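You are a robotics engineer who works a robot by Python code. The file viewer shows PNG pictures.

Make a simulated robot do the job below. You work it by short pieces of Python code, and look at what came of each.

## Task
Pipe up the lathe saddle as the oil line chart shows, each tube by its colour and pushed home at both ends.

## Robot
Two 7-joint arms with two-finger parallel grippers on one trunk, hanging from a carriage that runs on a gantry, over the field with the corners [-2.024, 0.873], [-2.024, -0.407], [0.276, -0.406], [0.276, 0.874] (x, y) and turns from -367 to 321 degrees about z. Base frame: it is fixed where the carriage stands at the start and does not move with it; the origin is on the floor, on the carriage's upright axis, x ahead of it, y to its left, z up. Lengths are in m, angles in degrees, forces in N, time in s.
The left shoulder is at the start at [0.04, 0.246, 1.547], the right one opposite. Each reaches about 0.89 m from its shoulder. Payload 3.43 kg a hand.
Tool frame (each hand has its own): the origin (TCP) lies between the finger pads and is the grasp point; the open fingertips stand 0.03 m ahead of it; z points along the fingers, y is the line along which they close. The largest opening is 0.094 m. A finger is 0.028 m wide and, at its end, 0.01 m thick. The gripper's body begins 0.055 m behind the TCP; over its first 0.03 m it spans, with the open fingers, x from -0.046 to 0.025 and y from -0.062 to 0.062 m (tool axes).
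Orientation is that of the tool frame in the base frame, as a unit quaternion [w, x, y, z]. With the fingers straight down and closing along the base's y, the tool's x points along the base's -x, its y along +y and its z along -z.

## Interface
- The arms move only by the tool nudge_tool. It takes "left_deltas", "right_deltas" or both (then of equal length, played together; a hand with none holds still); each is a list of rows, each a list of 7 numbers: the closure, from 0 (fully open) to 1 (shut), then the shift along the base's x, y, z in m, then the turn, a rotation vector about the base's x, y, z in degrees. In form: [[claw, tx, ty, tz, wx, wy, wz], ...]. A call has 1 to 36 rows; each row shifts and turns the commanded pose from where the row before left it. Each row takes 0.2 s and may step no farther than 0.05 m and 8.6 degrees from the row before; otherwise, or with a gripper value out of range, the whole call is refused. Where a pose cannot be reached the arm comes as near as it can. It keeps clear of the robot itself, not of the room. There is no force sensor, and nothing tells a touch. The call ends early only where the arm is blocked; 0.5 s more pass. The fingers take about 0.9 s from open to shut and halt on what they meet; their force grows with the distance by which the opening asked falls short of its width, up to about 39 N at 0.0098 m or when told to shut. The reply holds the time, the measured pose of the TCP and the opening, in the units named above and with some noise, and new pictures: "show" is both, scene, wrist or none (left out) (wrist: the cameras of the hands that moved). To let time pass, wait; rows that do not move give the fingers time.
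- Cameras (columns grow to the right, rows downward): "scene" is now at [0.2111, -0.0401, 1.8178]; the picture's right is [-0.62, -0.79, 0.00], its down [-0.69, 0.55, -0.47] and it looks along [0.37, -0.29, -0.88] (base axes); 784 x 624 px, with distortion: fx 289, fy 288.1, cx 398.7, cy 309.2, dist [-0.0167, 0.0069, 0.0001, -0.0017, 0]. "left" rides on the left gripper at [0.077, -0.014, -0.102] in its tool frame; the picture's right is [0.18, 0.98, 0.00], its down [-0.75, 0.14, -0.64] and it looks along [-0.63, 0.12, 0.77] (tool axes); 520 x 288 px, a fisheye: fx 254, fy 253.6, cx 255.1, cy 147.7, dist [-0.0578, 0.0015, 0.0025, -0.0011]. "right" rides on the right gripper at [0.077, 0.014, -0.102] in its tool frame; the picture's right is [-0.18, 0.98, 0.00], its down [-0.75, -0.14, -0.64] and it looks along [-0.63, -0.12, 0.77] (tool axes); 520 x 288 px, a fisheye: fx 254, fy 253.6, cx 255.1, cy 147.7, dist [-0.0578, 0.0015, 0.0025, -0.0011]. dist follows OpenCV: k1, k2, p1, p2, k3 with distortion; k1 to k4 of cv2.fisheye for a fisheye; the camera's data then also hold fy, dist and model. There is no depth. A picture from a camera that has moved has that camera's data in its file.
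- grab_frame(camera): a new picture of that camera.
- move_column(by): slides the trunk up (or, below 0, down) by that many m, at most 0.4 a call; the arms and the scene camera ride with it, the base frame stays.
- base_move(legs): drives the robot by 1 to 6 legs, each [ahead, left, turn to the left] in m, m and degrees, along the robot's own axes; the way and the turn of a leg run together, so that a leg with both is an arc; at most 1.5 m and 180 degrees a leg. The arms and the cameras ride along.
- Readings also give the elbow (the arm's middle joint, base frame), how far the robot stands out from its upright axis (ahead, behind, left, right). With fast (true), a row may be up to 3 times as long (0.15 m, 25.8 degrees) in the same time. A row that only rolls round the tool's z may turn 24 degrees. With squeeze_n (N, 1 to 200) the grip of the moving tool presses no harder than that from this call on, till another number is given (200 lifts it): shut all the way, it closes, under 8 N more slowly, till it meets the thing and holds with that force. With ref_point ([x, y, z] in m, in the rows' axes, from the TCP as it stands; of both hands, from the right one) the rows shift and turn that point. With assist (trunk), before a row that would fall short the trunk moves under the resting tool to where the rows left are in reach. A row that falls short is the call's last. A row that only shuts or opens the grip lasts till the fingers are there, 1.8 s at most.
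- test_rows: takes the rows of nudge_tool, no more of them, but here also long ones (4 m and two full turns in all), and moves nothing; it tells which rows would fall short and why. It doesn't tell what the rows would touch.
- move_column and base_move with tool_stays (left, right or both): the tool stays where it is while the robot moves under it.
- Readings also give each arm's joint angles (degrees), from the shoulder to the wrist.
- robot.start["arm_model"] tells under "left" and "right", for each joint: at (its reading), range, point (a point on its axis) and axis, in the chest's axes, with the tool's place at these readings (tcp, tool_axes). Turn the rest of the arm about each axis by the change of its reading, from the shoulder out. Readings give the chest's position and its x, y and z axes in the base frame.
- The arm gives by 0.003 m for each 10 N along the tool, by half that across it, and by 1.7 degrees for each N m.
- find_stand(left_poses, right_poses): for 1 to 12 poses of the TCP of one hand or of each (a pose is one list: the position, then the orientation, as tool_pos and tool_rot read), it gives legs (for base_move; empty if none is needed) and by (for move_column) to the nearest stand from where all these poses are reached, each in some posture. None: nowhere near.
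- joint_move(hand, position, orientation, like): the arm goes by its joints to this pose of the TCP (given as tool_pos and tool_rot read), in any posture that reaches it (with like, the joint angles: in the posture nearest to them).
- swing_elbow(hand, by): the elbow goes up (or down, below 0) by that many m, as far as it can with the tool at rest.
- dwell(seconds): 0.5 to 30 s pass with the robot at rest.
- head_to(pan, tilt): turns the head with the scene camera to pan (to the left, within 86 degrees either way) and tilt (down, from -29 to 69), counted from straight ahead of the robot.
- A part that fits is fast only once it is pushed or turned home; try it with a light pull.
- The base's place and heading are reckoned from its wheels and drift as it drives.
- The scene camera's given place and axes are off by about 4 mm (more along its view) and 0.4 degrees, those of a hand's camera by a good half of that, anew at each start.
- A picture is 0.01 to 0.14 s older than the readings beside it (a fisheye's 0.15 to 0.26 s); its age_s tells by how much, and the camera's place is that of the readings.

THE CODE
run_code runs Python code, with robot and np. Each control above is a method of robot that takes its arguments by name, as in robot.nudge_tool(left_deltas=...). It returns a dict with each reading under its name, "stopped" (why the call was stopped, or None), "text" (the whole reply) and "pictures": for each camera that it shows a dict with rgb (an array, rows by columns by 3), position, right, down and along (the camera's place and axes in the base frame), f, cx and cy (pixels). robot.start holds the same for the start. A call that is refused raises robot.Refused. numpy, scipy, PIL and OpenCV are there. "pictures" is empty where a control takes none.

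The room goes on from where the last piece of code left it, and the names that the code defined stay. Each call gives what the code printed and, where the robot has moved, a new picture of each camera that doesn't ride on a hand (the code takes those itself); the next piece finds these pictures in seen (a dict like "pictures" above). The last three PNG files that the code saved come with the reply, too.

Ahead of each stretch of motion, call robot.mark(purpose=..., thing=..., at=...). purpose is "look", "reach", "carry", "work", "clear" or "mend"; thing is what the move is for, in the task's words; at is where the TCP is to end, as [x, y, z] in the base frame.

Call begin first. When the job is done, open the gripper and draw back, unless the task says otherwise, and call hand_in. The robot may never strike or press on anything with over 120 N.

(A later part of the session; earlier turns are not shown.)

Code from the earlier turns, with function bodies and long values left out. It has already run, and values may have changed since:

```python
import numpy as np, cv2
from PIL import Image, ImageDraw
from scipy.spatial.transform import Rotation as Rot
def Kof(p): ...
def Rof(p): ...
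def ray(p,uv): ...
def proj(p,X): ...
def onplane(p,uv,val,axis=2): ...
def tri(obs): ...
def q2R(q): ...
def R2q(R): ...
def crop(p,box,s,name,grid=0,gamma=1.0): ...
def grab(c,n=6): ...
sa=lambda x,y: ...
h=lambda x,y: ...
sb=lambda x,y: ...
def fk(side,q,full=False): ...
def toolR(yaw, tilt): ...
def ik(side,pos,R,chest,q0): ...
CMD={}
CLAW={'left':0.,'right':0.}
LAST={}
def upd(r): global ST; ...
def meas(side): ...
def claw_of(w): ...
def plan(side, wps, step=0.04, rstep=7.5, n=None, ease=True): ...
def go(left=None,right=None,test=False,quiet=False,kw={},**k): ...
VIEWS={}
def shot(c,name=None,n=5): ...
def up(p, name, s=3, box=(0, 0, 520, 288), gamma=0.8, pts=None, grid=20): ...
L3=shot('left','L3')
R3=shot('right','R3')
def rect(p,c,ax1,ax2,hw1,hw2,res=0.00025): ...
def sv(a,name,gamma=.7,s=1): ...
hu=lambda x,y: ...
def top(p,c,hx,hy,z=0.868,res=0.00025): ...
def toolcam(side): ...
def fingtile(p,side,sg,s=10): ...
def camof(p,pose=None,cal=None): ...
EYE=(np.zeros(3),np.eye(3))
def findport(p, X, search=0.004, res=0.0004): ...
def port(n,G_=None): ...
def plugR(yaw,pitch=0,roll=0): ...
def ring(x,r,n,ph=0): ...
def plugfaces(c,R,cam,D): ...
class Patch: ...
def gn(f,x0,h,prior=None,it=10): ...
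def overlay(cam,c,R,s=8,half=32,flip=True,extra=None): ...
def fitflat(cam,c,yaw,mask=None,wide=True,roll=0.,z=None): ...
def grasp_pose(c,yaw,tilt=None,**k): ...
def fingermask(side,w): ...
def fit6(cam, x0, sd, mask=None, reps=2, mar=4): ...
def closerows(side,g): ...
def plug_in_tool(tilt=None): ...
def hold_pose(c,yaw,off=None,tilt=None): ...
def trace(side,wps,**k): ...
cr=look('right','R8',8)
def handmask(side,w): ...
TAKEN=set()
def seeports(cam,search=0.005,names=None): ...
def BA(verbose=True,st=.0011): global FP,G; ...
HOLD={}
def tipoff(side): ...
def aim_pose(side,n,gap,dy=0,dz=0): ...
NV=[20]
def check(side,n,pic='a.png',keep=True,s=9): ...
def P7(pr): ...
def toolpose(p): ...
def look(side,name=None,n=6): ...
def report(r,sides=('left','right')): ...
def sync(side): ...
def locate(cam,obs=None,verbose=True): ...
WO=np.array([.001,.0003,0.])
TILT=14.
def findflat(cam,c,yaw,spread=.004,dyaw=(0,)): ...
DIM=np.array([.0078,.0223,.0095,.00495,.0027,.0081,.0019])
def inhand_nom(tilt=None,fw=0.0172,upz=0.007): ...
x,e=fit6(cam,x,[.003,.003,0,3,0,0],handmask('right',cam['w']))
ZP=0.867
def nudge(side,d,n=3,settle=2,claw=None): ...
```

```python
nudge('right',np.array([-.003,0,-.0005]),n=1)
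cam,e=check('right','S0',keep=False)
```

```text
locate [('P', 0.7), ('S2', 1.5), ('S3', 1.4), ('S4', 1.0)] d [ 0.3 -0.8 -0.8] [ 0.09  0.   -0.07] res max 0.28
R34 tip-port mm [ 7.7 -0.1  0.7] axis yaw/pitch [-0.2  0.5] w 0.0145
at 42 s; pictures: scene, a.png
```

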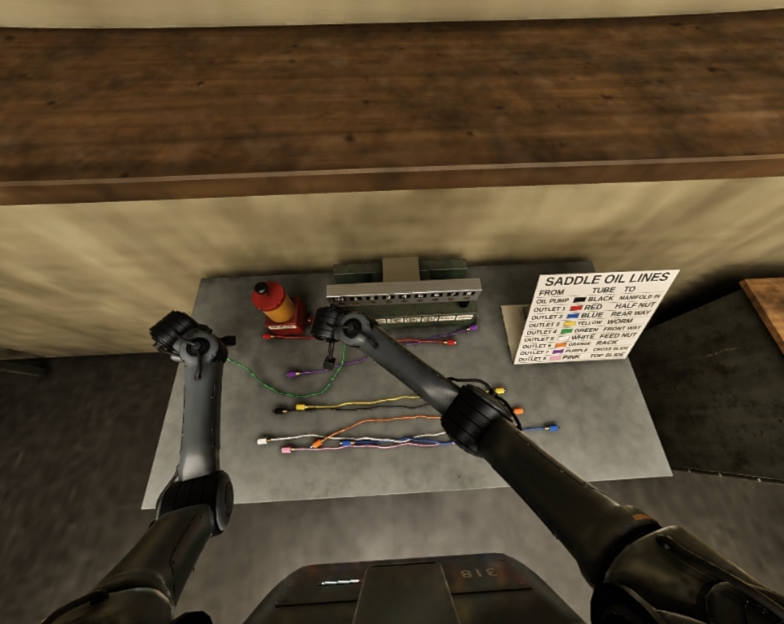

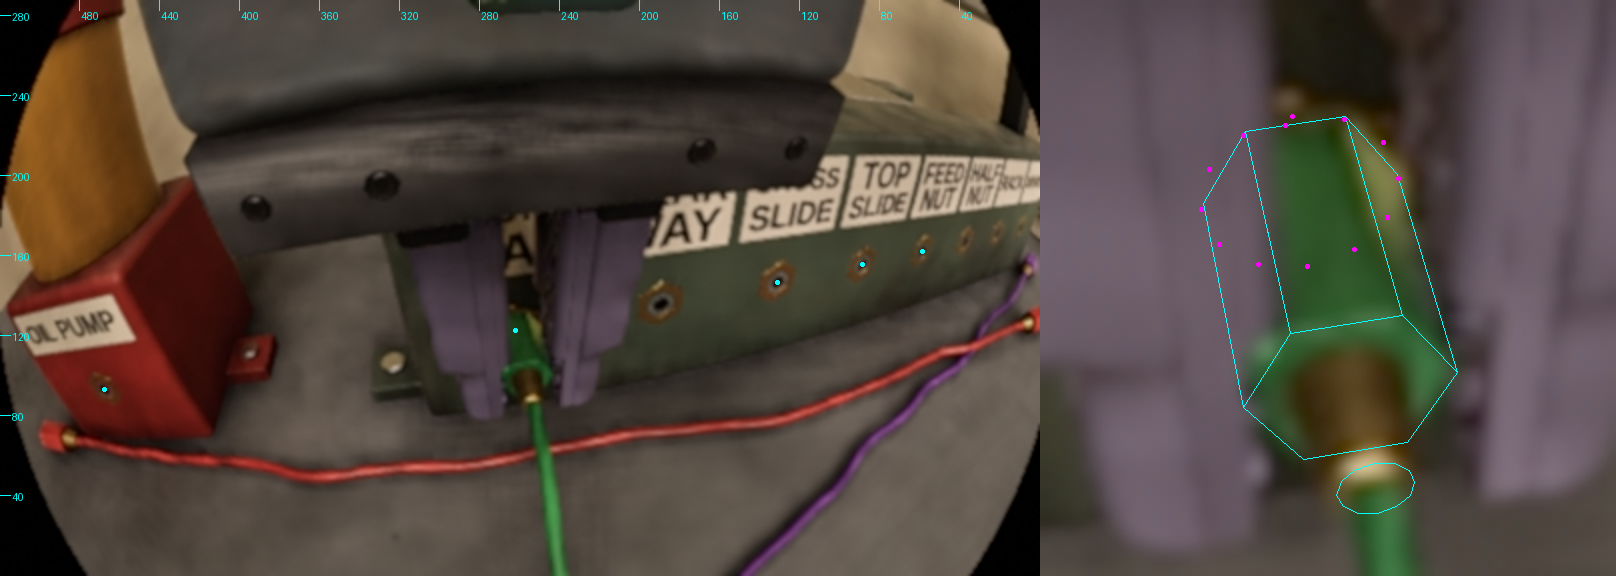

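```python
def holdmask(side,w):
    c=camof(L3 if side=='left' else R3,EYE);m=np.ones((288,520),np.uint8)
    for sg in(1,-1):
        for (za,zb,t,hx,dy) in((0.0305,0.005,0.011,0.014,.0002),(0.010,-0.055,0.02,0.0145,-.0008)):
            y0=sg*(w/2+dy);V=proj(c,[(x,y,z) for x in(-hx,hx) for y in(y0,y0+sg*t) for z in(za,zb)])
            cv2.fillConvexPoly(m,cv2.convexHull(np.round(V*16).astype(np.int32)),0,shift=4)
    # the far pad lies behind the plug: keep the plug's own outline there
    return cv2.erode(m,np.ones((3,3),np.uint8))>0
def hold_of(y,tilt=None):
    # y: forward, left, up offsets from the nominal seat; yaw, pitch, roll
    B=plug_in_tool(tilt);return inhand_nom(tilt)+B@np.array(y[:3]),B@plugR(*y[3:])
def fithold(p,y0=None,sd=(.003,.0004,0,1.5,0,0),tilt=None,scan=True):
    c=camof(p,EYE);m=holdmask(p['cam'],p['w']);y=np.zeros(6) if y0 is None else np.array(y0,float);y00=y.copy();sd=np.array(sd,float);fr=sd>0
    if scan:
        P_=Patch(c,*hold_of(y,tilt),mask=m,mar=7);cs=[]
        for d in np.arange(-.004,.0041,.001): z=y.copy();z[0]+=d;r=P_.res(*hold_of(z,tilt),DIM);cs.append((r@r,d))
        y[0]+=min(cs)[1]
    for rep in range(2):
        P_=Patch(c,*hold_of(y,tilt),mask=m,mar=4)
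        def f(v):
            z=y.copy();z[fr]=v;return P_.res(*hold_of(z,tilt),DIM)
        v,e=gn(f,y[fr],np.array([.0003,.0003,.0003,1,1.5,3])[fr],prior=(y00[fr],sd[fr]));y[fr]=v
    return y,e
for v in('R27','R28','R29','R30','R31','R33'):
    y,e=fithold(VIEWS[v]);y2,e2=fithold(VIEWS[v],y,sd=(.003,.0004,0,1.5,4,0),scan=False);print(v,np.round(y[:3]*1000,2),np.round(y[3:],1),round(e,2),'| pitch free',np.round(y2[:3]*1000,2),np.round(y2[3:],1))
for v in('R8','R25','L7'):
    y,e=fithold(VIEWS[v],[-.0005,0,-.0018,0,0,0],tilt=18);print(v,np.round(y[:3]*1000,2),np.round(y[3:],1),round(e,2))
p=dict(VIEWS['R27']);p['rgb']=p['rgb']*(.45+.55*holdmask('right',p['w']))[...,None]
y,e=fithold(VIEWS['R27']);Image.fromarray(overlay(camof(p,EYE),*hold_of(y),s=8,half=36)).save('a.png')
```

```text
R27 [ 0.34 -0.34  0.  ] [-1.5  0.   0. ] 5.31 | pitch free [-0.08 -0.35  0.  ] [-1.7 -1.8  0. ]
R28 [ 0.46 -0.23  0.  ] [-1.1  0.   0. ] 6.34 | pitch free [ 0.15 -0.18  0.  ] [-1.3 -1.6  0. ]
R29 [ 0.57 -0.14  0.  ] [-0.8  0.   0. ] 5.74 | pitch free [ 0.36 -0.07  0.  ] [-0.7 -0.9  0. ]
R30 [ 0.52 -0.28  0.  ] [-0.9  0.   0. ] 4.96 | pitch free [ 0.39 -0.34  0.  ] [-1.1 -0.5  0. ]
R31 [ 0.54 -0.23  0.  ] [-1.  0.  0.] 5.4 | pitch free [-0.03 -0.38  0.  ] [-1.6 -2.   0. ]
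R33 [ 0.57 -0.31  0.  ] [-1.2  0.   0. ] 5.09 | pitch free [ 0.13 -0.31  0.  ] [-1.4 -1.5  0. ]
R8 [-0.18 -0.28 -1.8 ] [-1.3  0.   0. ] 5.11
R25 [-0.25 -0.26 -1.8 ] [-0.8  0.   0. ] 6.22
L7 [-2.48  1.39 -1.8 ] [0.7 0.  0. ] 4.99
at 42 s; pictures: a.png
```

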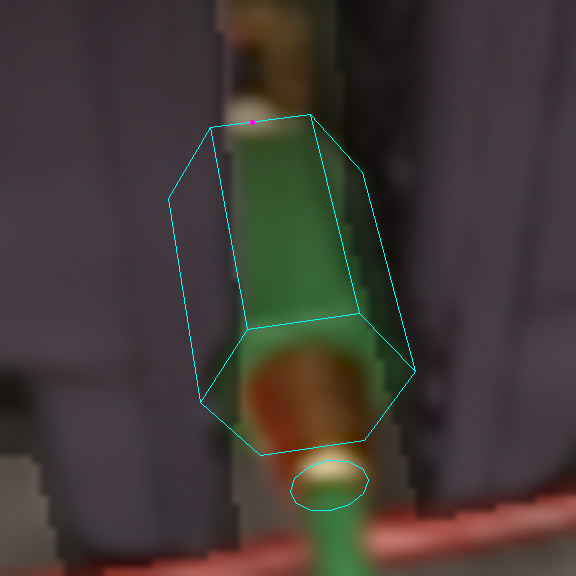

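```python
TAKEN.add('S0');BIAS={'right':np.array([0,0,-.00065]),'left':np.zeros(3)}
def toolR(yaw,tilt,lean=0.):
    return Rot.from_euler('ZXY',[yaw,lean,-tilt],degrees=True).as_matrix()@np.diag([-1.,1,-1])
def grasp_pose(c,yaw,tilt=None,lean=0.,**k):
    R=toolR(yaw,TILT if tilt is None else tilt,lean);return np.array(c[:3],float)-R@inhand_nom(tilt,**k),R
OPEN=claw_of(.026)
robot.mark(purpose='clear',thing='green tube',at=[0.70,-0.27,0.97])
# left hand: down to the table; right hand: ease the pull
sync('left');hl=grasp_pose((0.66,0.195,ZP+.001),75,tilt=18,fw=.0167,upz=.0052)
rl,end,_=plan('left',[(hl[0]+[.01,-.01,.02],hl[1]),hl],step=.02);n=len(rl)
rr=[[1.,.0062,0,.0015,0,0,0],[1.,0,0,0,0,0,0]]+[[OPEN,0,0,0,0,0,0]]*(n-2)
r=robot.nudge_tool(left_deltas=rl+[[OPEN,0,0,0,0,0,0]]*2,right_deltas=rr+[[OPEN,-.008,0,.006,0,0,0],[OPEN,-.015,0,.015,0,0,0]]);upd(r);print(r['stopped'],r['left_grip_width'],r['right_grip_width'])
CLAW.update(left=OPEN,right=OPEN);sync('left');sync('right')
rR=np.array([.734,-.555,ZP]);hv=grasp_pose(rR+[-.006,0,.028],-80,lean=10)
robot.mark(purpose='reach',thing='red tube',at=list(map(float,hv[0])))
wl=[(CMD['left'][0]+[0,-.005,.04],None,OPEN),grasp_pose((.66,.05,.96),80),grasp_pose((.66,-.09,.95),85)]
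wr=[grasp_pose((.70,-.29,.975),-10),grasp_pose((.685,-.46,.97),-55,lean=6),(hv[0]+[-.008,.006,.025],hv[1]),hv]
go(left=wl,right=wr,settle=2)
cr=look('right','R40');x,e=findflat(cr,rR,-96);print(x,e)
Image.fromarray(np.hstack([np.array(up(cr,None,s=2,grid=40)),overlay(cr,x[:3],plugR(*x[3:]),s=8,half=36)])).save('a.png')
def topview(name='top.png',box=(.33,.86,-1.0,.27),res=.0008,n=8):
    S=shot('scene',None,n);S['position']=S['position']+WO;x0,x1,y0,y1=box
    a=rect(S,((x0+x1)/2,(y0+y1)/2,.865),(0,-1,0),(-1,0,0),(y1-y0)/2,(x1-x0)/2,res)
    im=Image.fromarray((255*(np.clip(a,0,255)/255)**.8).astype(np.uint8));d=ImageDraw.Draw(im)
    for y in np.arange(np.ceil(y0*10)/10,y1,.1): u=(y1-y)/res;d.line([(u,im.height-12),(u,im.height)],fill=(0,255,255));d.text((u+2,im.height-14),'%.1f'%y,fill=(0,255,255))
    for x in np.arange(np.ceil(x0*10)/10,x1,.1): v=(x1-x)/res;d.line([(0,v),(12,v)],fill=(0,255,255));d.text((14,v-5),'%.1f'%x,fill=(0,255,255))
    im.save(name);return S
tv=lambda u,v:np.array([.86-v*.0008,.27-u*.0008,ZP])
S=topview()
```

```text
None 0.0264 0.0263
Traceback (most recent call last):
  File "code49", line 19, in <module>
    go(left=wl,right=wr,settle=2)
    ~~^^^^^^^^^^^^^^^^^^^^^^^^^^^
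RuntimeError: not moved: right hand would fall short: row 3, 4, 5, 6, 7, 8, 9, 10 (row 3: joint 5, 7 at its end (1 is at the shoulder); short by 0.015 m and 3.0 degrees; another posture of the arm reaches the last pose; with assist the robot looks for a place from which the rows are in reach)
at 44 s; pictures: scene
```

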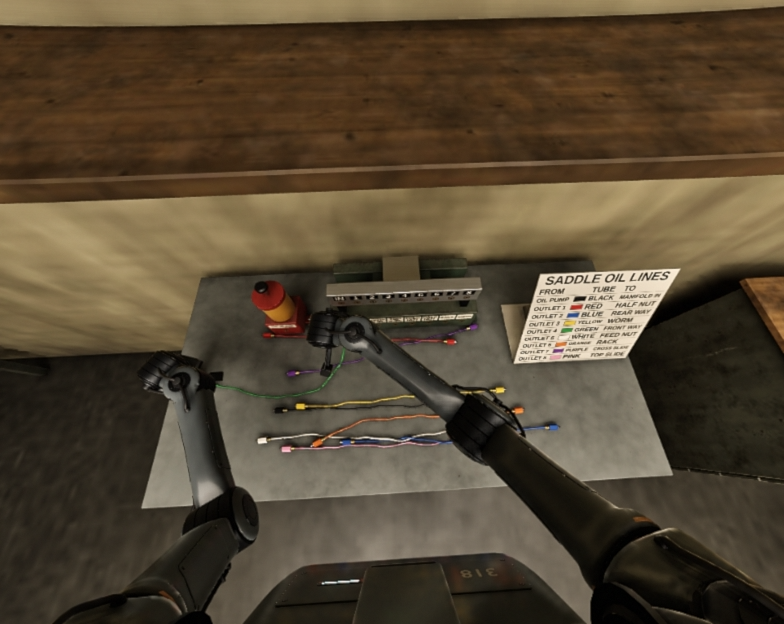

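```python
print(LAST['right_joint angles'],LAST['left_joint angles'],CMD['right'][0])
print(np.round(np.array(plan('right',wr)[0]),3))
go(right=wr,test=True);go(left=wl,test=True);go(right=wr[:1],test=True);go(right=wr[:2],test=True)
chest=np.array(LAST['chest position']);q=np.array(LAST['right_joint angles'])
for w in wr: q,e=ik('right',w[0],w[1],chest,q);print(np.round(q),e)
```

```text
[31.0, -13.9, -49.9, 59.7, -27.9, -79.7, 78.2] [3.6, 8.0, 27.2, 82.7, 32.2, -75.4, 15.5] [ 0.7394 -0.2402  0.9465]
[[ 0.724 -0.015 -0.011  0.017 -0.069 -0.019 -2.48 ]
 [ 0.724 -0.025 -0.02   0.028 -0.126 -0.034 -4.51 ]
 [ 0.724 -0.011 -0.022  0.009  0.086 -0.135 -5.07 ]
 [ 0.724 -0.004 -0.024 -0.     0.812 -0.517 -7.031]
 [ 0.724 -0.003 -0.025 -0.     0.812 -0.517 -7.031]
 [ 0.724 -0.002 -0.026 -0.001  0.812 -0.517 -7.031]
 [ 0.724 -0.002 -0.027 -0.001  0.812 -0.517 -7.031]
 [ 0.724 -0.001 -0.027 -0.001  0.812 -0.517 -7.031]
 [ 0.724 -0.    -0.026 -0.001  0.812 -0.517 -7.031]
 [ 0.724  0.003 -0.027 -0.005  0.502 -0.957 -7.01 ]
 [ 0.724  0.011 -0.028 -0.012  0.433 -1.044 -7.006]
 [ 0.724  0.014 -0.024 -0.018  0.433 -1.044 -7.006]
 [ 0.724  0.012 -0.014 -0.023  0.32  -0.771 -5.175]
 [ 0.724  0.005 -0.003 -0.017  0.     0.     0.   ]]
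14 rows: right hand would fall short: row 3, 4, 5, 6, 7, 8, 9, 10 (row 3: joint 5, 7 at its end (1 is at the shoulder); short by 0.015 m and 3.0 degrees; another posture of the arm reaches the last pose; with assist the robot looks for a place from which the rows are in reach)
10 rows: every row is in reach
3 rows: every row is in reach
10 rows: right hand would fall short: row 3, 4, 5, 6, 7, 8, 9, 10 (row 3: joint 5, 7 at its end (1 is at the shoulder); short by 0.013 m and 2.0 degrees; another posture of the arm reaches the last pose; with assist the robot looks for a place from which the rows are in reach)
[ 21.  -5. -57.  87.  13. -98.  53.] 0.00039832674617263237
[  13.   14.  -50.  107.   18. -103.   87.] 0.0003462666607217831
[ 11.  17. -43.  98.  32. -95.  92.] 0.00023994643152422995
[ 10.  14. -41.  93.  34. -90.  87.] 0.0001851977286595412
at 44 s; pictures: scene
```

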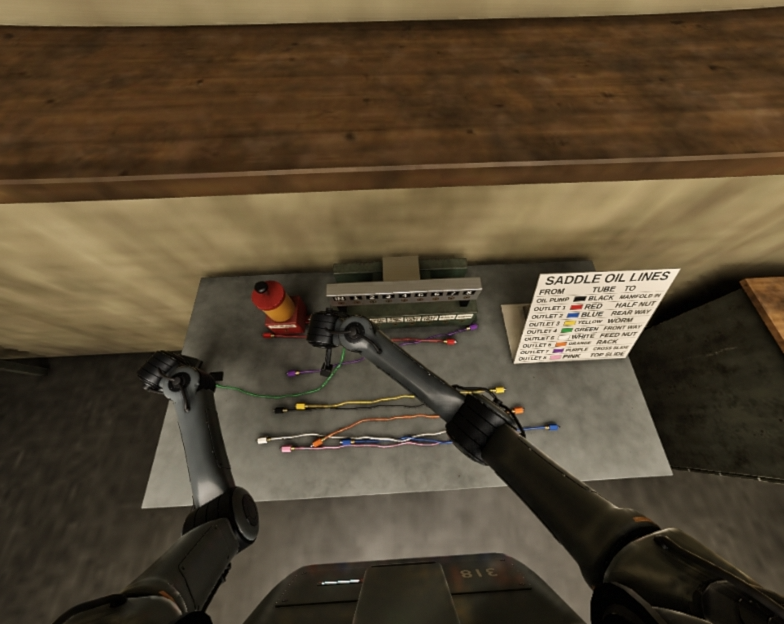

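```python
HOLD['left']=(inhand_nom(),plug_in_tool())
rp={'S1':aim_pose('right','S1',-.014),'S2':aim_pose('right','S2',-.014),'S7':aim_pose('right','S7',-.014),'M1':aim_pose('right','M1',-.014),'M8':aim_pose('right','M8',-.014),'blueR':grasp_pose((.477,-.804,ZP),-91),'whR':grasp_pose((.497,-.58,ZP),-80),'yelR':grasp_pose((.585,-.677,ZP),-87),'redR':hv,'purR':grasp_pose((.70,-.38,ZP),-65),'via':grasp_pose((.66,-.5,.95),-45)}
lp={'S3':aim_pose('left','S3',-.014),'S5':aim_pose('left','S5',-.014),'M2':aim_pose('left','M2',-.014),'M7':aim_pose('left','M7',-.014),'grnL':grasp_pose((.66,.195,ZP),80),'pinkL':grasp_pose((.468,-.09,ZP),90),'blueL':grasp_pose((.475,-.25,ZP),90),'redL':grasp_pose((.66,-.42,ZP),70),'purL':grasp_pose((.663,-.093,ZP),85)}
for z in(1.437,1.49,1.53,1.57):
    print(z)
    for side,ps in(('right',rp),('left',lp)):
        print('  ',side,{k:'%d/%d/%d%s'%(q[1],q[4],q[5],' X' if e>1 else '') for k,(q,e) in [(k,ik(side,p_,R_,np.array([.262,-.385,z]),np.array([25,10,-45,70,10,-75,80.]))) for k,(p_,R_) in ps.items()]})
```

```text
1.437
   right {'S1': '-8/-34/-73', 'S2': '-4/-23/-78', 'S7': '7/-43/-79', 'M1': '-12/20/-99', 'M8': '4/18/-104', 'blueR': '3/49/-80', 'whR': '34/37/-94', 'yelR': '22/33/-92', 'redR': '13/34/-89', 'purR': '-3/23/-92', 'via': '17/14/-102'}
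   left {'S3': '0/-33/-78', 'S5': '-10/-36/-72', 'M2': '0/23/-103', 'M7': '-19/-1/-95', 'grnL': '18/-27/-79', 'pinkL': '32/43/-87', 'blueL': '29/38/-100', 'redL': '-5/27/-95', 'purL': '16/29/-93'}
1.49
   right {'S1': '-10/-23/-64', 'S2': '-4/-21/-69', 'S7': '12/-33/-69', 'M1': '-11/-10/-91', 'M8': '1/9/-95', 'blueR': '7/4/-74', 'whR': '27/41/-85', 'yelR': '16/35/-83', 'redR': '8/31/-80', 'purR': '-6/12/-83', 'via': '16/20/-94'}
   left {'S3': '0/-18/-71', 'S5': '-13/-25/-63', 'M2': '0/15/-95', 'M7': '-18/-32/-85', 'grnL': '20/-20/-70', 'pinkL': '21/40/-78', 'blueL': '24/43/-91', 'redL': '-8/19/-85', 'purL': '11/30/-83'}
1.53
   right {'S1': '-15/-15/-56', 'S2': '-6/-14/-61', 'S7': '13/-27/-62', 'M1': '-10/-34/-83', 'M8': '0/8/-89', 'blueR': '12/0/-68', 'whR': '21/39/-78', 'yelR': '12/27/-77', 'redR': '7/23/-73', 'purR': '-8/4/-75', 'via': '14/16/-87'}
   left {'S3': '-2/-12/-64', 'S5': '-18/-12/-54', 'M2': '0/-23/-89', 'M7': '-17/-36/-77', 'grnL': '23/-20/-61', 'pinkL': '17/30/-72', 'blueL': '18/45/-83', 'redL': '-10/10/-78', 'purL': '10/20/-77'}
1.57
   right {'S1': '-22/-3/-45 X', 'S2': '-11/-15/-50', 'S7': '13/-23/-55', 'M1': '-8/-33/-75', 'M8': '6/-41/-81', 'blueR': '13/0/-63', 'whR': '18/27/-72', 'yelR': '11/19/-70', 'redR': '5/17/-67', 'purR': '-13/0/-65', 'via': '13/8/-81'}
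   left {'S3': '-5/-12/-54', 'S5': '-22/-4/-45 X', 'M2': '2/-34/-81', 'M7': '-18/-29/-69', 'grnL': '30/-26/-49', 'pinkL': '20/15/-68', 'blueL': '11/43/-75', 'redL': '-14/3/-68', 'purL': '9/12/-70'}
at 44 s; pictures: none, as the robot has not moved
```

```python
robot.mark(purpose='clear',thing='green tube',at=[0.739,-0.24,1.027])
r=robot.move_column(by=0.08);upd(r);sync('left');sync('right');report(r)
robot.mark(purpose='reach',thing='red tube',at=list(map(float,hv[0])))
wl=[grasp_pose((.655,.05,.955),80),grasp_pose((.655,-.09,.95),85)]
wr=[grasp_pose((.705,-.33,.985),-18,lean=2),grasp_pose((.695,-.47,.955),-58,lean=7),(hv[0]+[-.006,.006,.02],hv[1]),hv]
go(left=wl,right=wr,settle=2)
cr=look('right','R40');x,e=findflat(cr,rR,-96);print(x,e)
Image.fromarray(np.hstack([np.array(up(cr,None,s=2,grid=40)),overlay(cr,x[:3],plugR(*x[3:]),s=8,half=36)])).save('a.png')
def topview(name='top.png',box=(.33,.86,-1.0,.27),res=.0008,n=8):
    S=shot('scene',None,n);S['position']=S['position']+WO;x0,x1,y0,y1=box
    a=rect(S,((x0+x1)/2,(y0+y1)/2,.865),(0,-1,0),(-1,0,0),(y1-y0)/2,(x1-x0)/2,res)
    im=Image.fromarray((255*(np.clip(a,0,255)/255)**.8).astype(np.uint8));d=ImageDraw.Draw(im)
    for y in np.arange(np.ceil(y0*10)/10,y1,.1): u=(y1-y)/res;d.line([(u,im.height-12),(u,im.height)],fill=(0,255,255));d.text((u+2,im.height-14),'%.1f'%y,fill=(0,255,255))
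    for x in np.arange(np.ceil(x0*10)/10,x1,.1): v=(x1-x)/res;d.line([(0,v),(12,v)],fill=(0,255,255));d.text((14,v-5),'%.1f'%x,fill=(0,255,255))
    im.save(name);return S
tv=lambda u,v:np.array([.86-v*.0008,.27-u*.0008,ZP])
S=topview()
```

```text
left t 46.0 pos [0.6555 0.1801 0.9746] err mm [0. 0. 0.] rot [0. 0. 0.] w 0.0264 q [4, 8, 27, 83, 32, -75, 16]
right t 46.0 pos [ 0.7396 -0.2405  1.0256] err mm [0. 0. 0.] rot [0. 0. 0.] w 0.0263 q [31, -14, -50, 59, -28, -79, 79]
left t 49.2 pos [ 0.6527 -0.1021  0.9741] err mm [-1.3 -0.8 -1.4] rot [ 0.3 -0.2 -0.1] w 0.0264 q [2, 19, -33, 94, 65, -95, 53]
right t 49.2 pos [ 0.7213 -0.5446  0.9208] err mm [-0.4 -0.   0.7] rot [ 0.2 -0.1 -0.3] w 0.0263 q [10, 14, -38, 80, 0, -77, 119]
[  0.7351  -0.5552   0.867  -95.8225   0.       0.    ] 1.4160832677668826
at 49 s; pictures: scene, a.png, top.png
```

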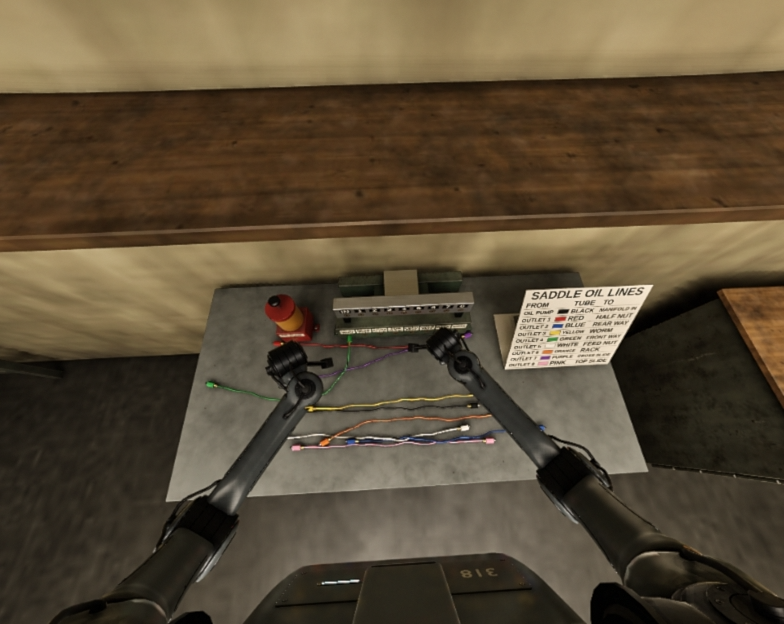

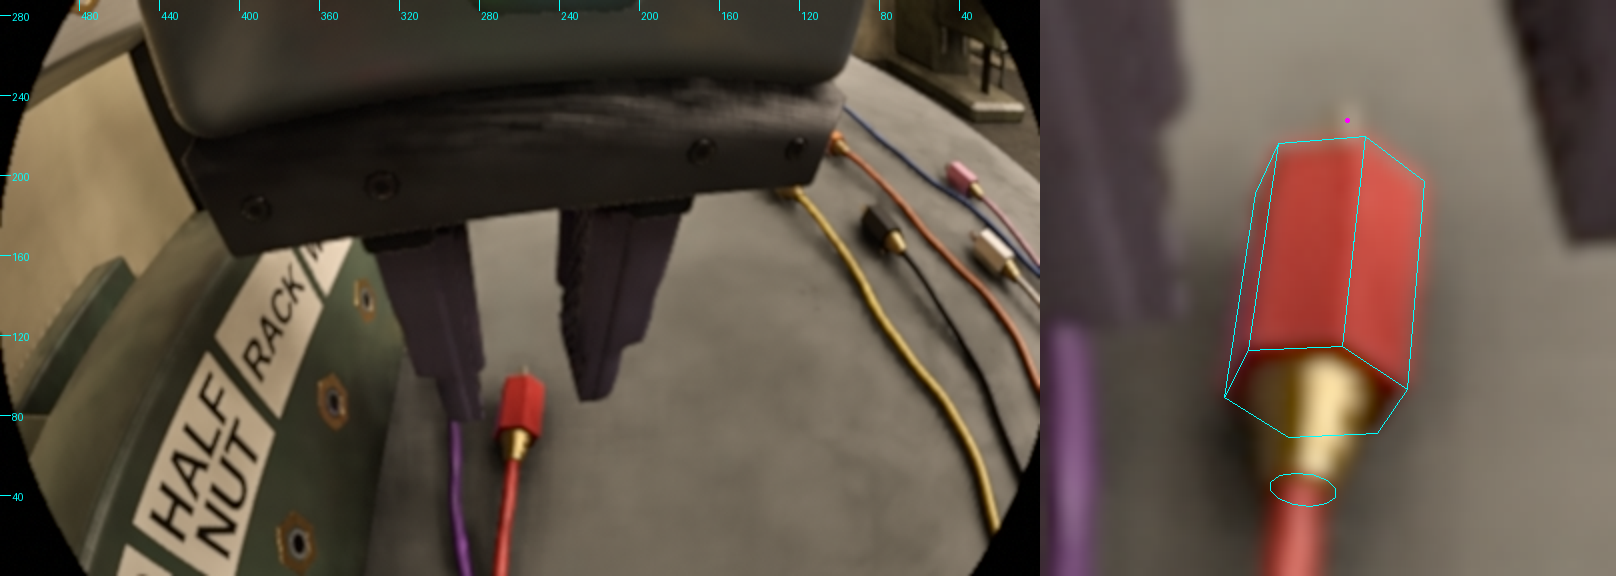

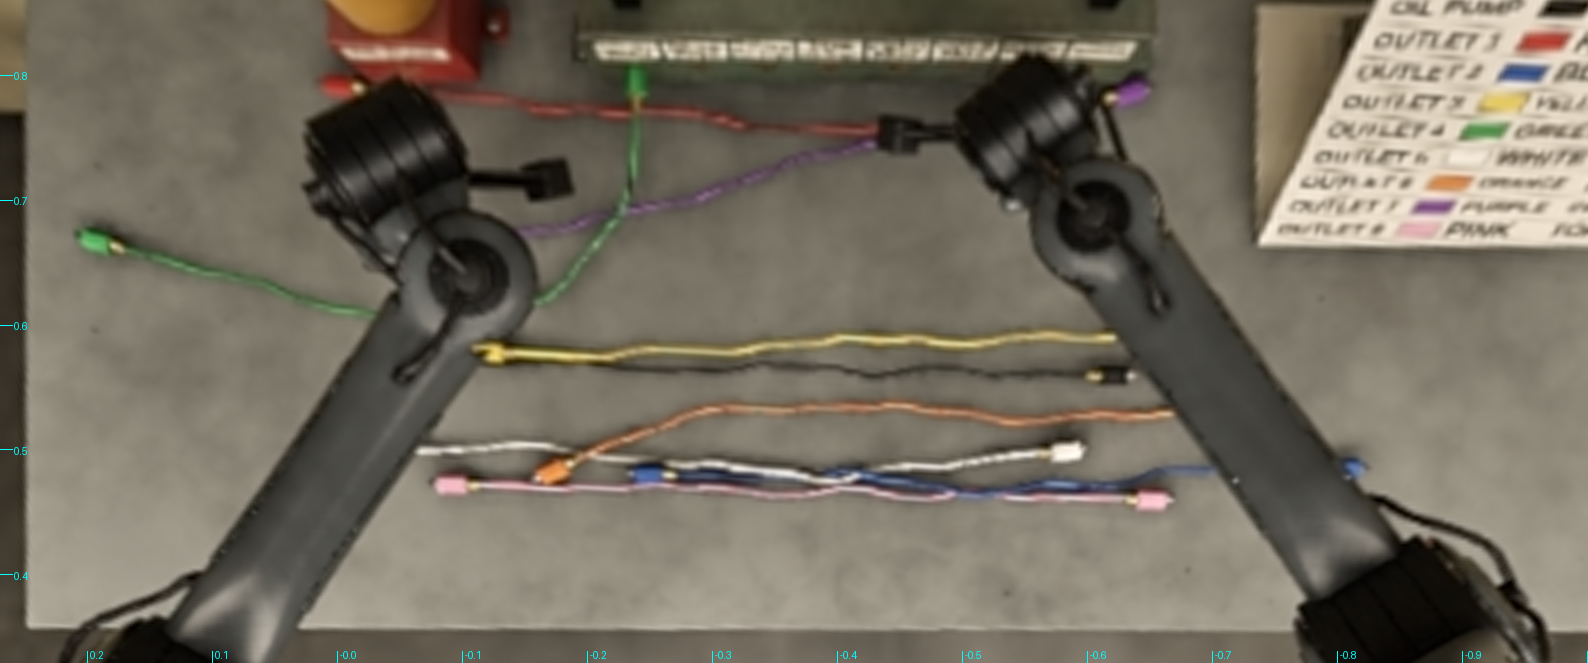

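```python
g=grasp_pose(x,-81,lean=8,fw=.011,upz=.0032)
go(right=[(g[0]+[0,0,.012],g[1]),g],step=.012,quiet=True)
r=robot.nudge_tool(right_deltas=[[1.,0,0,0,0,0,0]]);upd(r);CLAW['right']=1.;report(r,['right'])
assert .011<r['right_grip_width']<.017
robot.mark(purpose='carry',thing='red tube, clear of the pump',at=[0.58,-0.92,0.98])
wr=[grasp_pose((.715,-.56,.905),-82,lean=8),grasp_pose((.635,-.66,.955),-88,lean=3),grasp_pose((.575,-.80,.96),-92),grasp_pose((.56,-.93,.95),-95)]
go(right=wr,step=.035,settle=1)
S=topview()
```

```text
right t 51.0 pos [ 0.7295 -0.551   0.897 ] err mm [-0.7 -0.3  1. ] rot [-0.3  0.   0.3] w 0.0124 q [12, 11, -37, 72, -1, -75, 118]
right t 54.5 pos [ 0.5602 -0.9178  0.978 ] err mm [-0.8  0.9  2.5] rot [ 0.   0.4 -0.1] w 0.0124 q [-13, 8, 32, 98, -6, -86, 72]
at 55 s; pictures: scene, top.png
```

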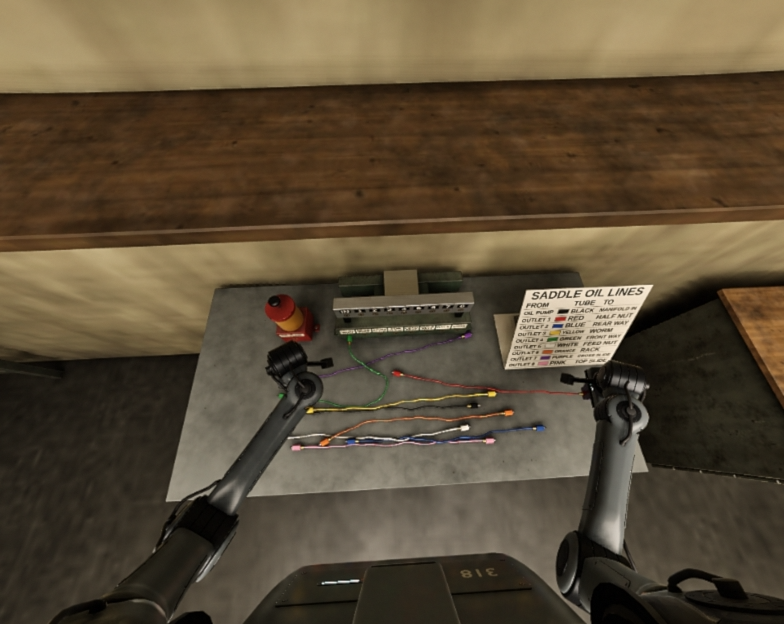

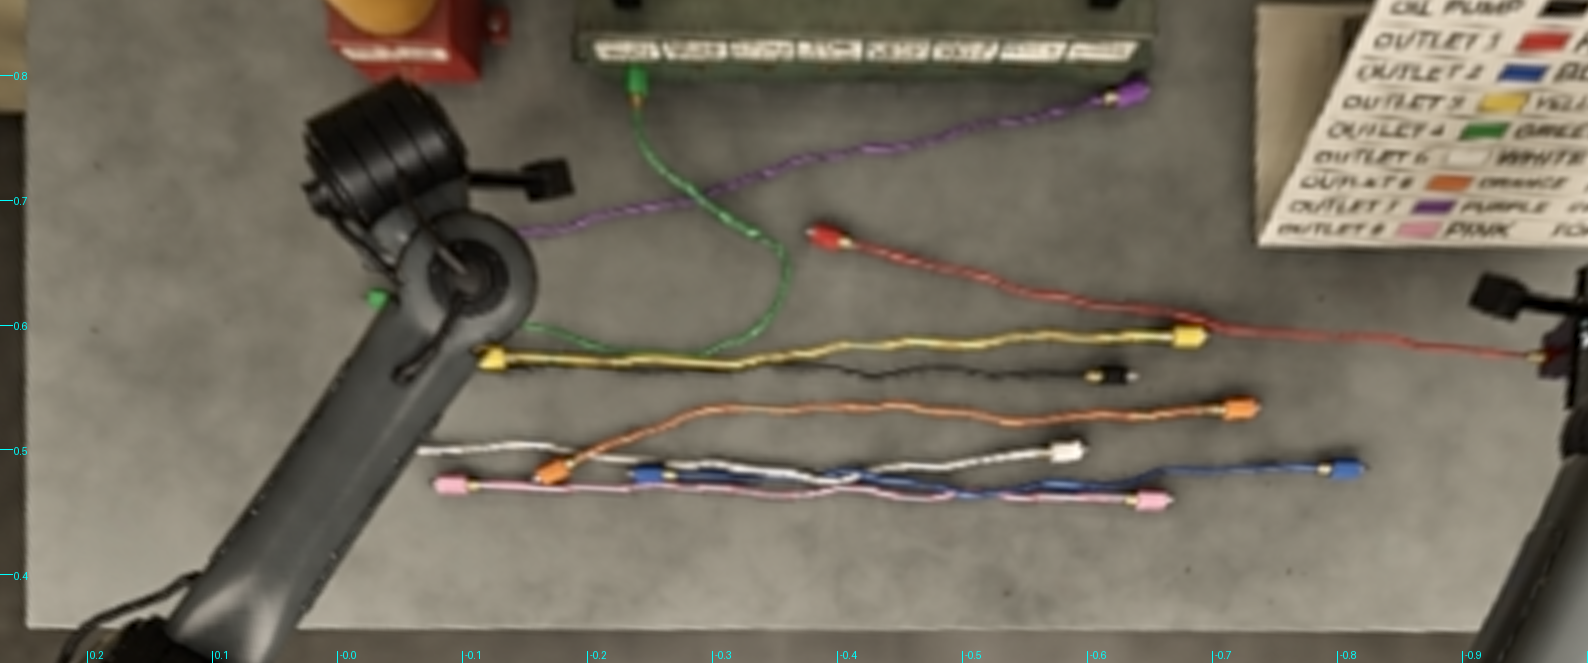

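```python
lib9=r'''
UPV=np.array([0,0,1.])
def inhand_nom(tilt=None,fw=0.0177,upz=0.007):
    a=np.radians(TILT if tilt is None else tilt);f=np.array([-np.cos(a),0,np.sin(a)]);u=np.array([-np.sin(a),0,-np.cos(a)])
    return np.array([0.0135,0,0.0301])+fw*f+upz*u
def hover_pose(c,yaw,h=.022): return grasp_pose(np.r_[c[0],c[1],ZP+h],yaw)
FOUND={}
def seeplug(side,c,yaw,spread=.006,dyaw=(-8,0,8),pic='a.png'):
    NV[0]+=1;cam=look(side,side[0].upper()+str(NV[0]))
    x,e=findflat(cam,c,yaw,spread,dyaw);FOUND[side]=(cam,x)
    y,e2=fit6(cam,x,[.003,.003,0,3,5,8],handmask(side,cam['w']),reps=1)
    print('plug',x[:4],'fit',round(e,2),'| free pitch/roll',np.round(y[4:],1),round(e2,2))
    if pic: Image.fromarray(np.hstack([np.array(up(cam,None,s=2,grid=40)),overlay(cam,x[:3],plugR(*x[3:]),s=8,half=36)])).save(pic)
    return x
def grip(side,x=None,press=.0012,pic='b.png',other=None):
    cam,x0=FOUND[side];x=x0 if x is None else x;CMD[side]=cam['tp']
    g=grasp_pose(np.r_[x[:2],ZP-press],x[3])
    rows,end,_=plan(side,[(g[0]+.008*UPV,g[1]),g],n=4);c=CLAW[side]
    r=robot.nudge_tool(**{side+'_deltas':rows+[[c,0,0,0,0,0,0]]+[[1.,0,0,0,0,0,0]]*2});upd(r);CMD[side]=end;CLAW[side]=1.;report(r,[side])
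    p=shot(side,None,8);y=sethold(side,p,pic);return y
def sethold(side,p,pic=None,y0=None):
    y,e=fithold(p,y0);y2,e2=fithold(p,y,sd=(.003,.0004,0,1.5,4,0),scan=False)
    print('hold fw/left mm',np.round(y[:2]*1000,1),'yaw',round(y[3],1),'fit',round(e,1),'| with pitch: fw',round(y2[0]*1000,1),'pitch',round(y2[4],1))
    HOLD[side]=hold_of(np.r_[y[0]+BIAS[side][0],BIAS[side][1:],0,0,0])
    if pic: Image.fromarray(np.hstack([overlay(camof(p,EYE),*hold_of(np.r_[y[0],0,0,0,0,0]),s=8,half=34),np.array(up(p,None,s=8,box=(222,72,290,140),grid=10,gamma=.55))])).save(pic)
    return y
'''
exec(lib9);open('lib9.py','w').write(lib9)
BIAS={'right':np.array([-.0004,0,-.00065]),'left':np.array([-.0004,0,-.00065])}
c=tv(824,236);hv=hover_pose(c,74,.028)
robot.mark(purpose='reach',thing='red tube',at=list(map(float,hv[0])))
go(left=[grasp_pose((.66,-.27,.935),79),(hv[0]+[0,.012,.012],hv[1]),(hv[0],hv[1],claw_of(.028))],settle=2)
x=seeplug('left',c,74,spread=.008)
```

```text
left t 58.0 pos [ 0.6681 -0.4006  0.9217] err mm [0.2 0.  1.2] rot [-0.   0.2 -0.4] w 0.0274 q [16, -7, -54, 63, 29, -86, 98]
plug [ 0.6633 -0.3894  0.867  74.1132] fit 2.22 | free pitch/roll [1.6 2.2] 2.01
at 58 s; pictures: scene, a.png
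```

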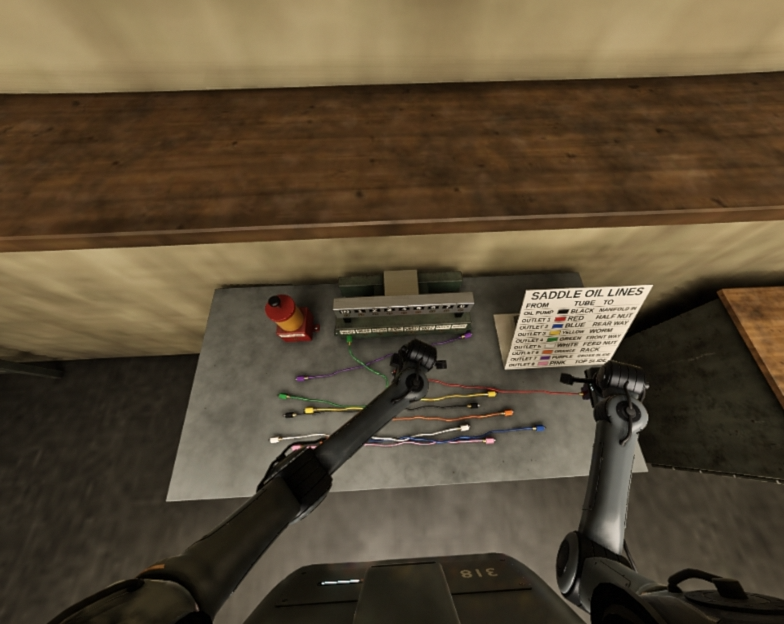

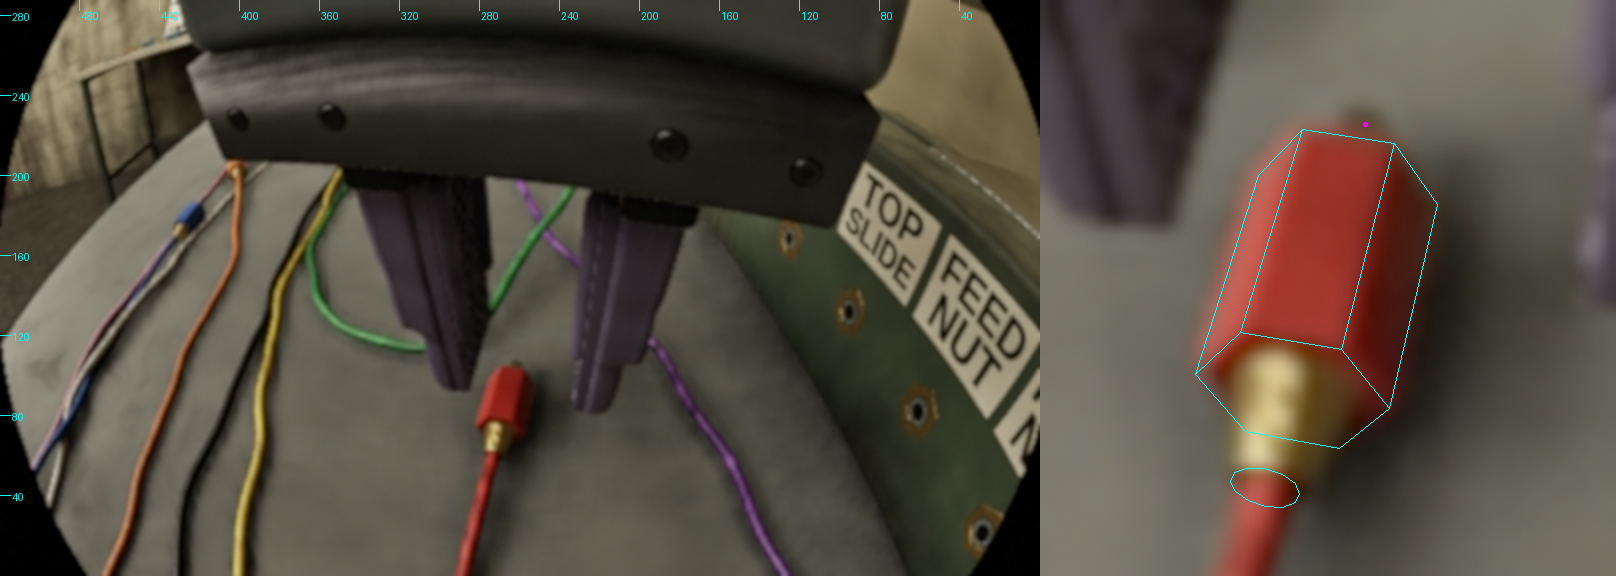

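```python
tv=lambda u,v:np.array([.86-v*.0008-.007,.27-u*.0008+.001,ZP])
y=grip('left')
wl=[grasp_pose((.665,-.40,.895),70),grasp_pose((.69,-.46,.915),30),aim_pose('left','S5',.028,dz=.003),aim_pose('left','S5',.006)]
go(left=wl,test=True)
```

```text
left t 60.0 pos [ 0.6582 -0.4017  0.8935] err mm [-1.9 -0.9  2.2] rot [ 0.2 -0.1  0.1] w 0.0143 q [15, -8, -54, 58, 26, -81, 102]
hold fw/left mm [0.9 0. ] yaw -2.8 fit 7.1 | with pitch: fw 0.7 pitch -0.1
12 rows: every row is in reach
at 60 s; pictures: scene, b.png
```

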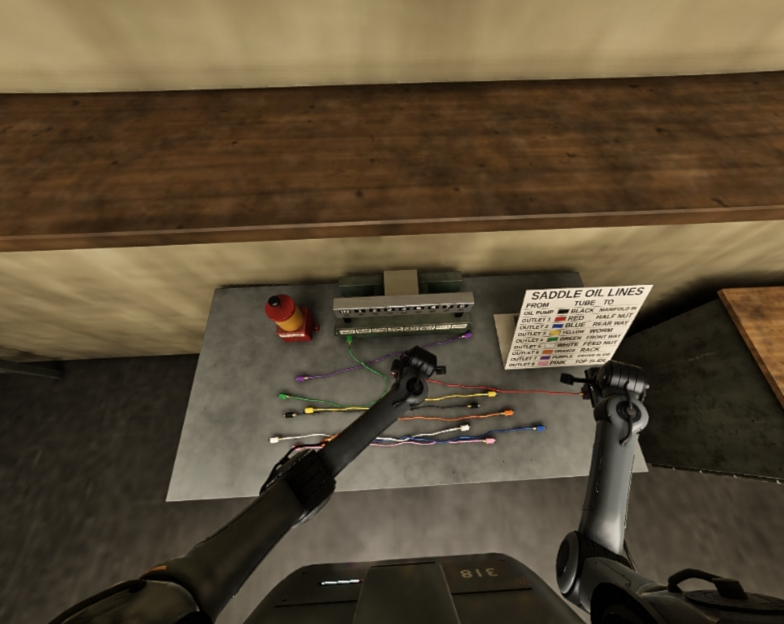

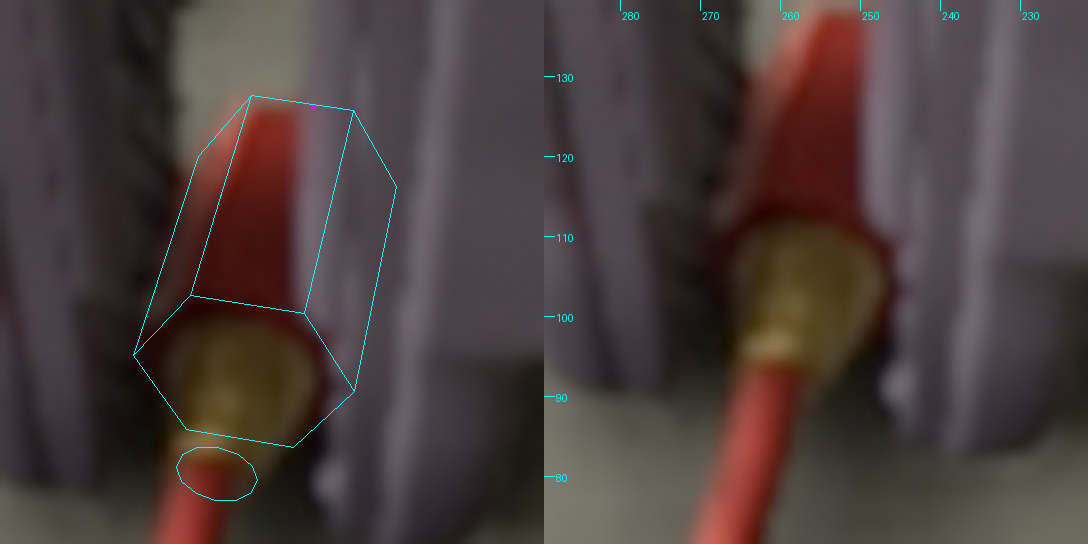

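```python
HOLD['left']=hold_of([0,0,-.0005,0,0,0])
wl=[grasp_pose((.665,-.40,.895),70),grasp_pose((.69,-.46,.915),30),aim_pose('left','S5',.028,dz=.003),aim_pose('left','S5',.006)]
robot.mark(purpose='carry',thing='red tube to HALF NUT',at=list(map(float,wl[-1][0])))
wr=[grasp_pose((.592,-.905,.915),-100,fw=.011,upz=.0032)]
go(left=wl,right=wr,step=.03,settle=2)
cam,e=check('left','S5',keep=False)
y=sethold('left',cam,None);HOLD['left']=hold_of([0,0,-.0005,0,0,0])
```

```text
left t 63.2 pos [ 0.7483 -0.4926  0.9244] err mm [-2.1 -0.6 -0.4] rot [-0.4 -0.1  0.4] w 0.0143 q [30, -14, -53, 44, -10, -63, 63]
right t 63.2 pos [ 0.593  -0.8969  0.9432] err mm [ 0.1  3.  -1.1] rot [-0.2  0.2 -0.2] w 0.0124 q [-10, 12, 24, 90, -6, -83, 85]
locate [('S1', 1.1), ('S2', 1.3), ('S3', 1.6), ('S6', 1.6), ('S7', 1.6)] d [-0.1 -1.  -1.2] [-0.    0.01 -0.05] res max 0.05
L36 tip-port mm [-7.  -1.9 -0.8] axis yaw/pitch [0.4 0.1] w 0.0143
hold fw/left mm [ 2.  -0.2] yaw -1.2 fit 6.3 | with pitch: fw 1.5 pitch -1.8
at 63 s; pictures: scene, a.png
```

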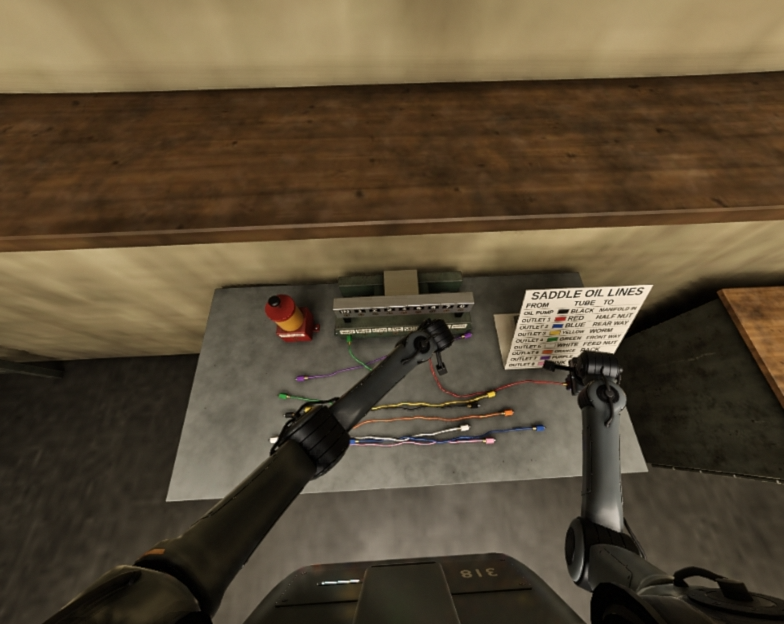

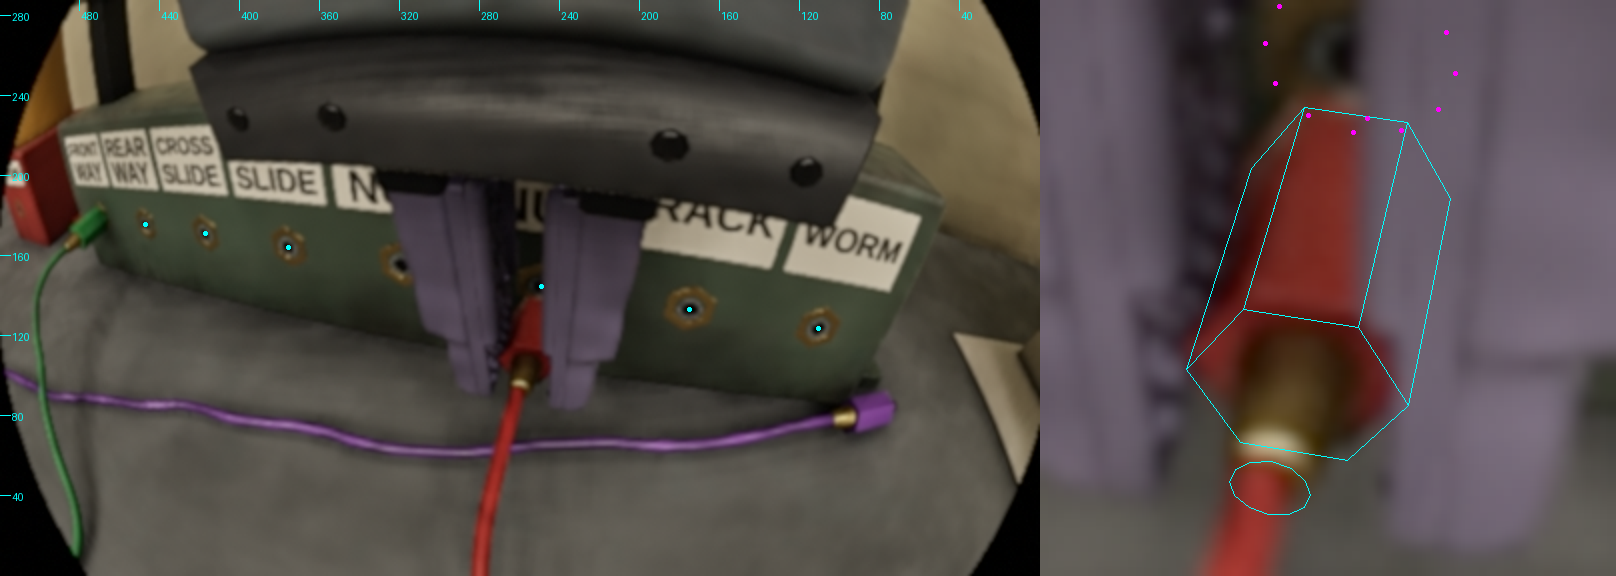

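```python
y=sethold('left',cam,None)
go(left=[aim_pose('left','S5',.0012)],step=.003,settle=2)
cam,e=check('left','S5',keep=False)
```

```text
hold fw/left mm [ 2.  -0.2] yaw -1.2 fit 6.3 | with pitch: fw 1.5 pitch -1.8
left t 64.1 pos [ 0.7539 -0.4905  0.9248] err mm [ 0.3  1.5 -0.1] rot [ 0.1 -0.2 -0.4] w 0.0143 q [30, -14, -52, 43, -10, -63, 63]
locate [('S1', 1.0), ('S2', 1.4), ('S3', 1.5), ('S6', 1.6), ('S7', 1.7)] d [-1.2 -0.6 -0.5] [0.01 0.01 0.01] res max 0.07
L37 tip-port mm [-1.8  0.6  0.1] axis yaw/pitch [-0.1  0.2] w 0.0143
at 64 s; pictures: scene, a.png
```

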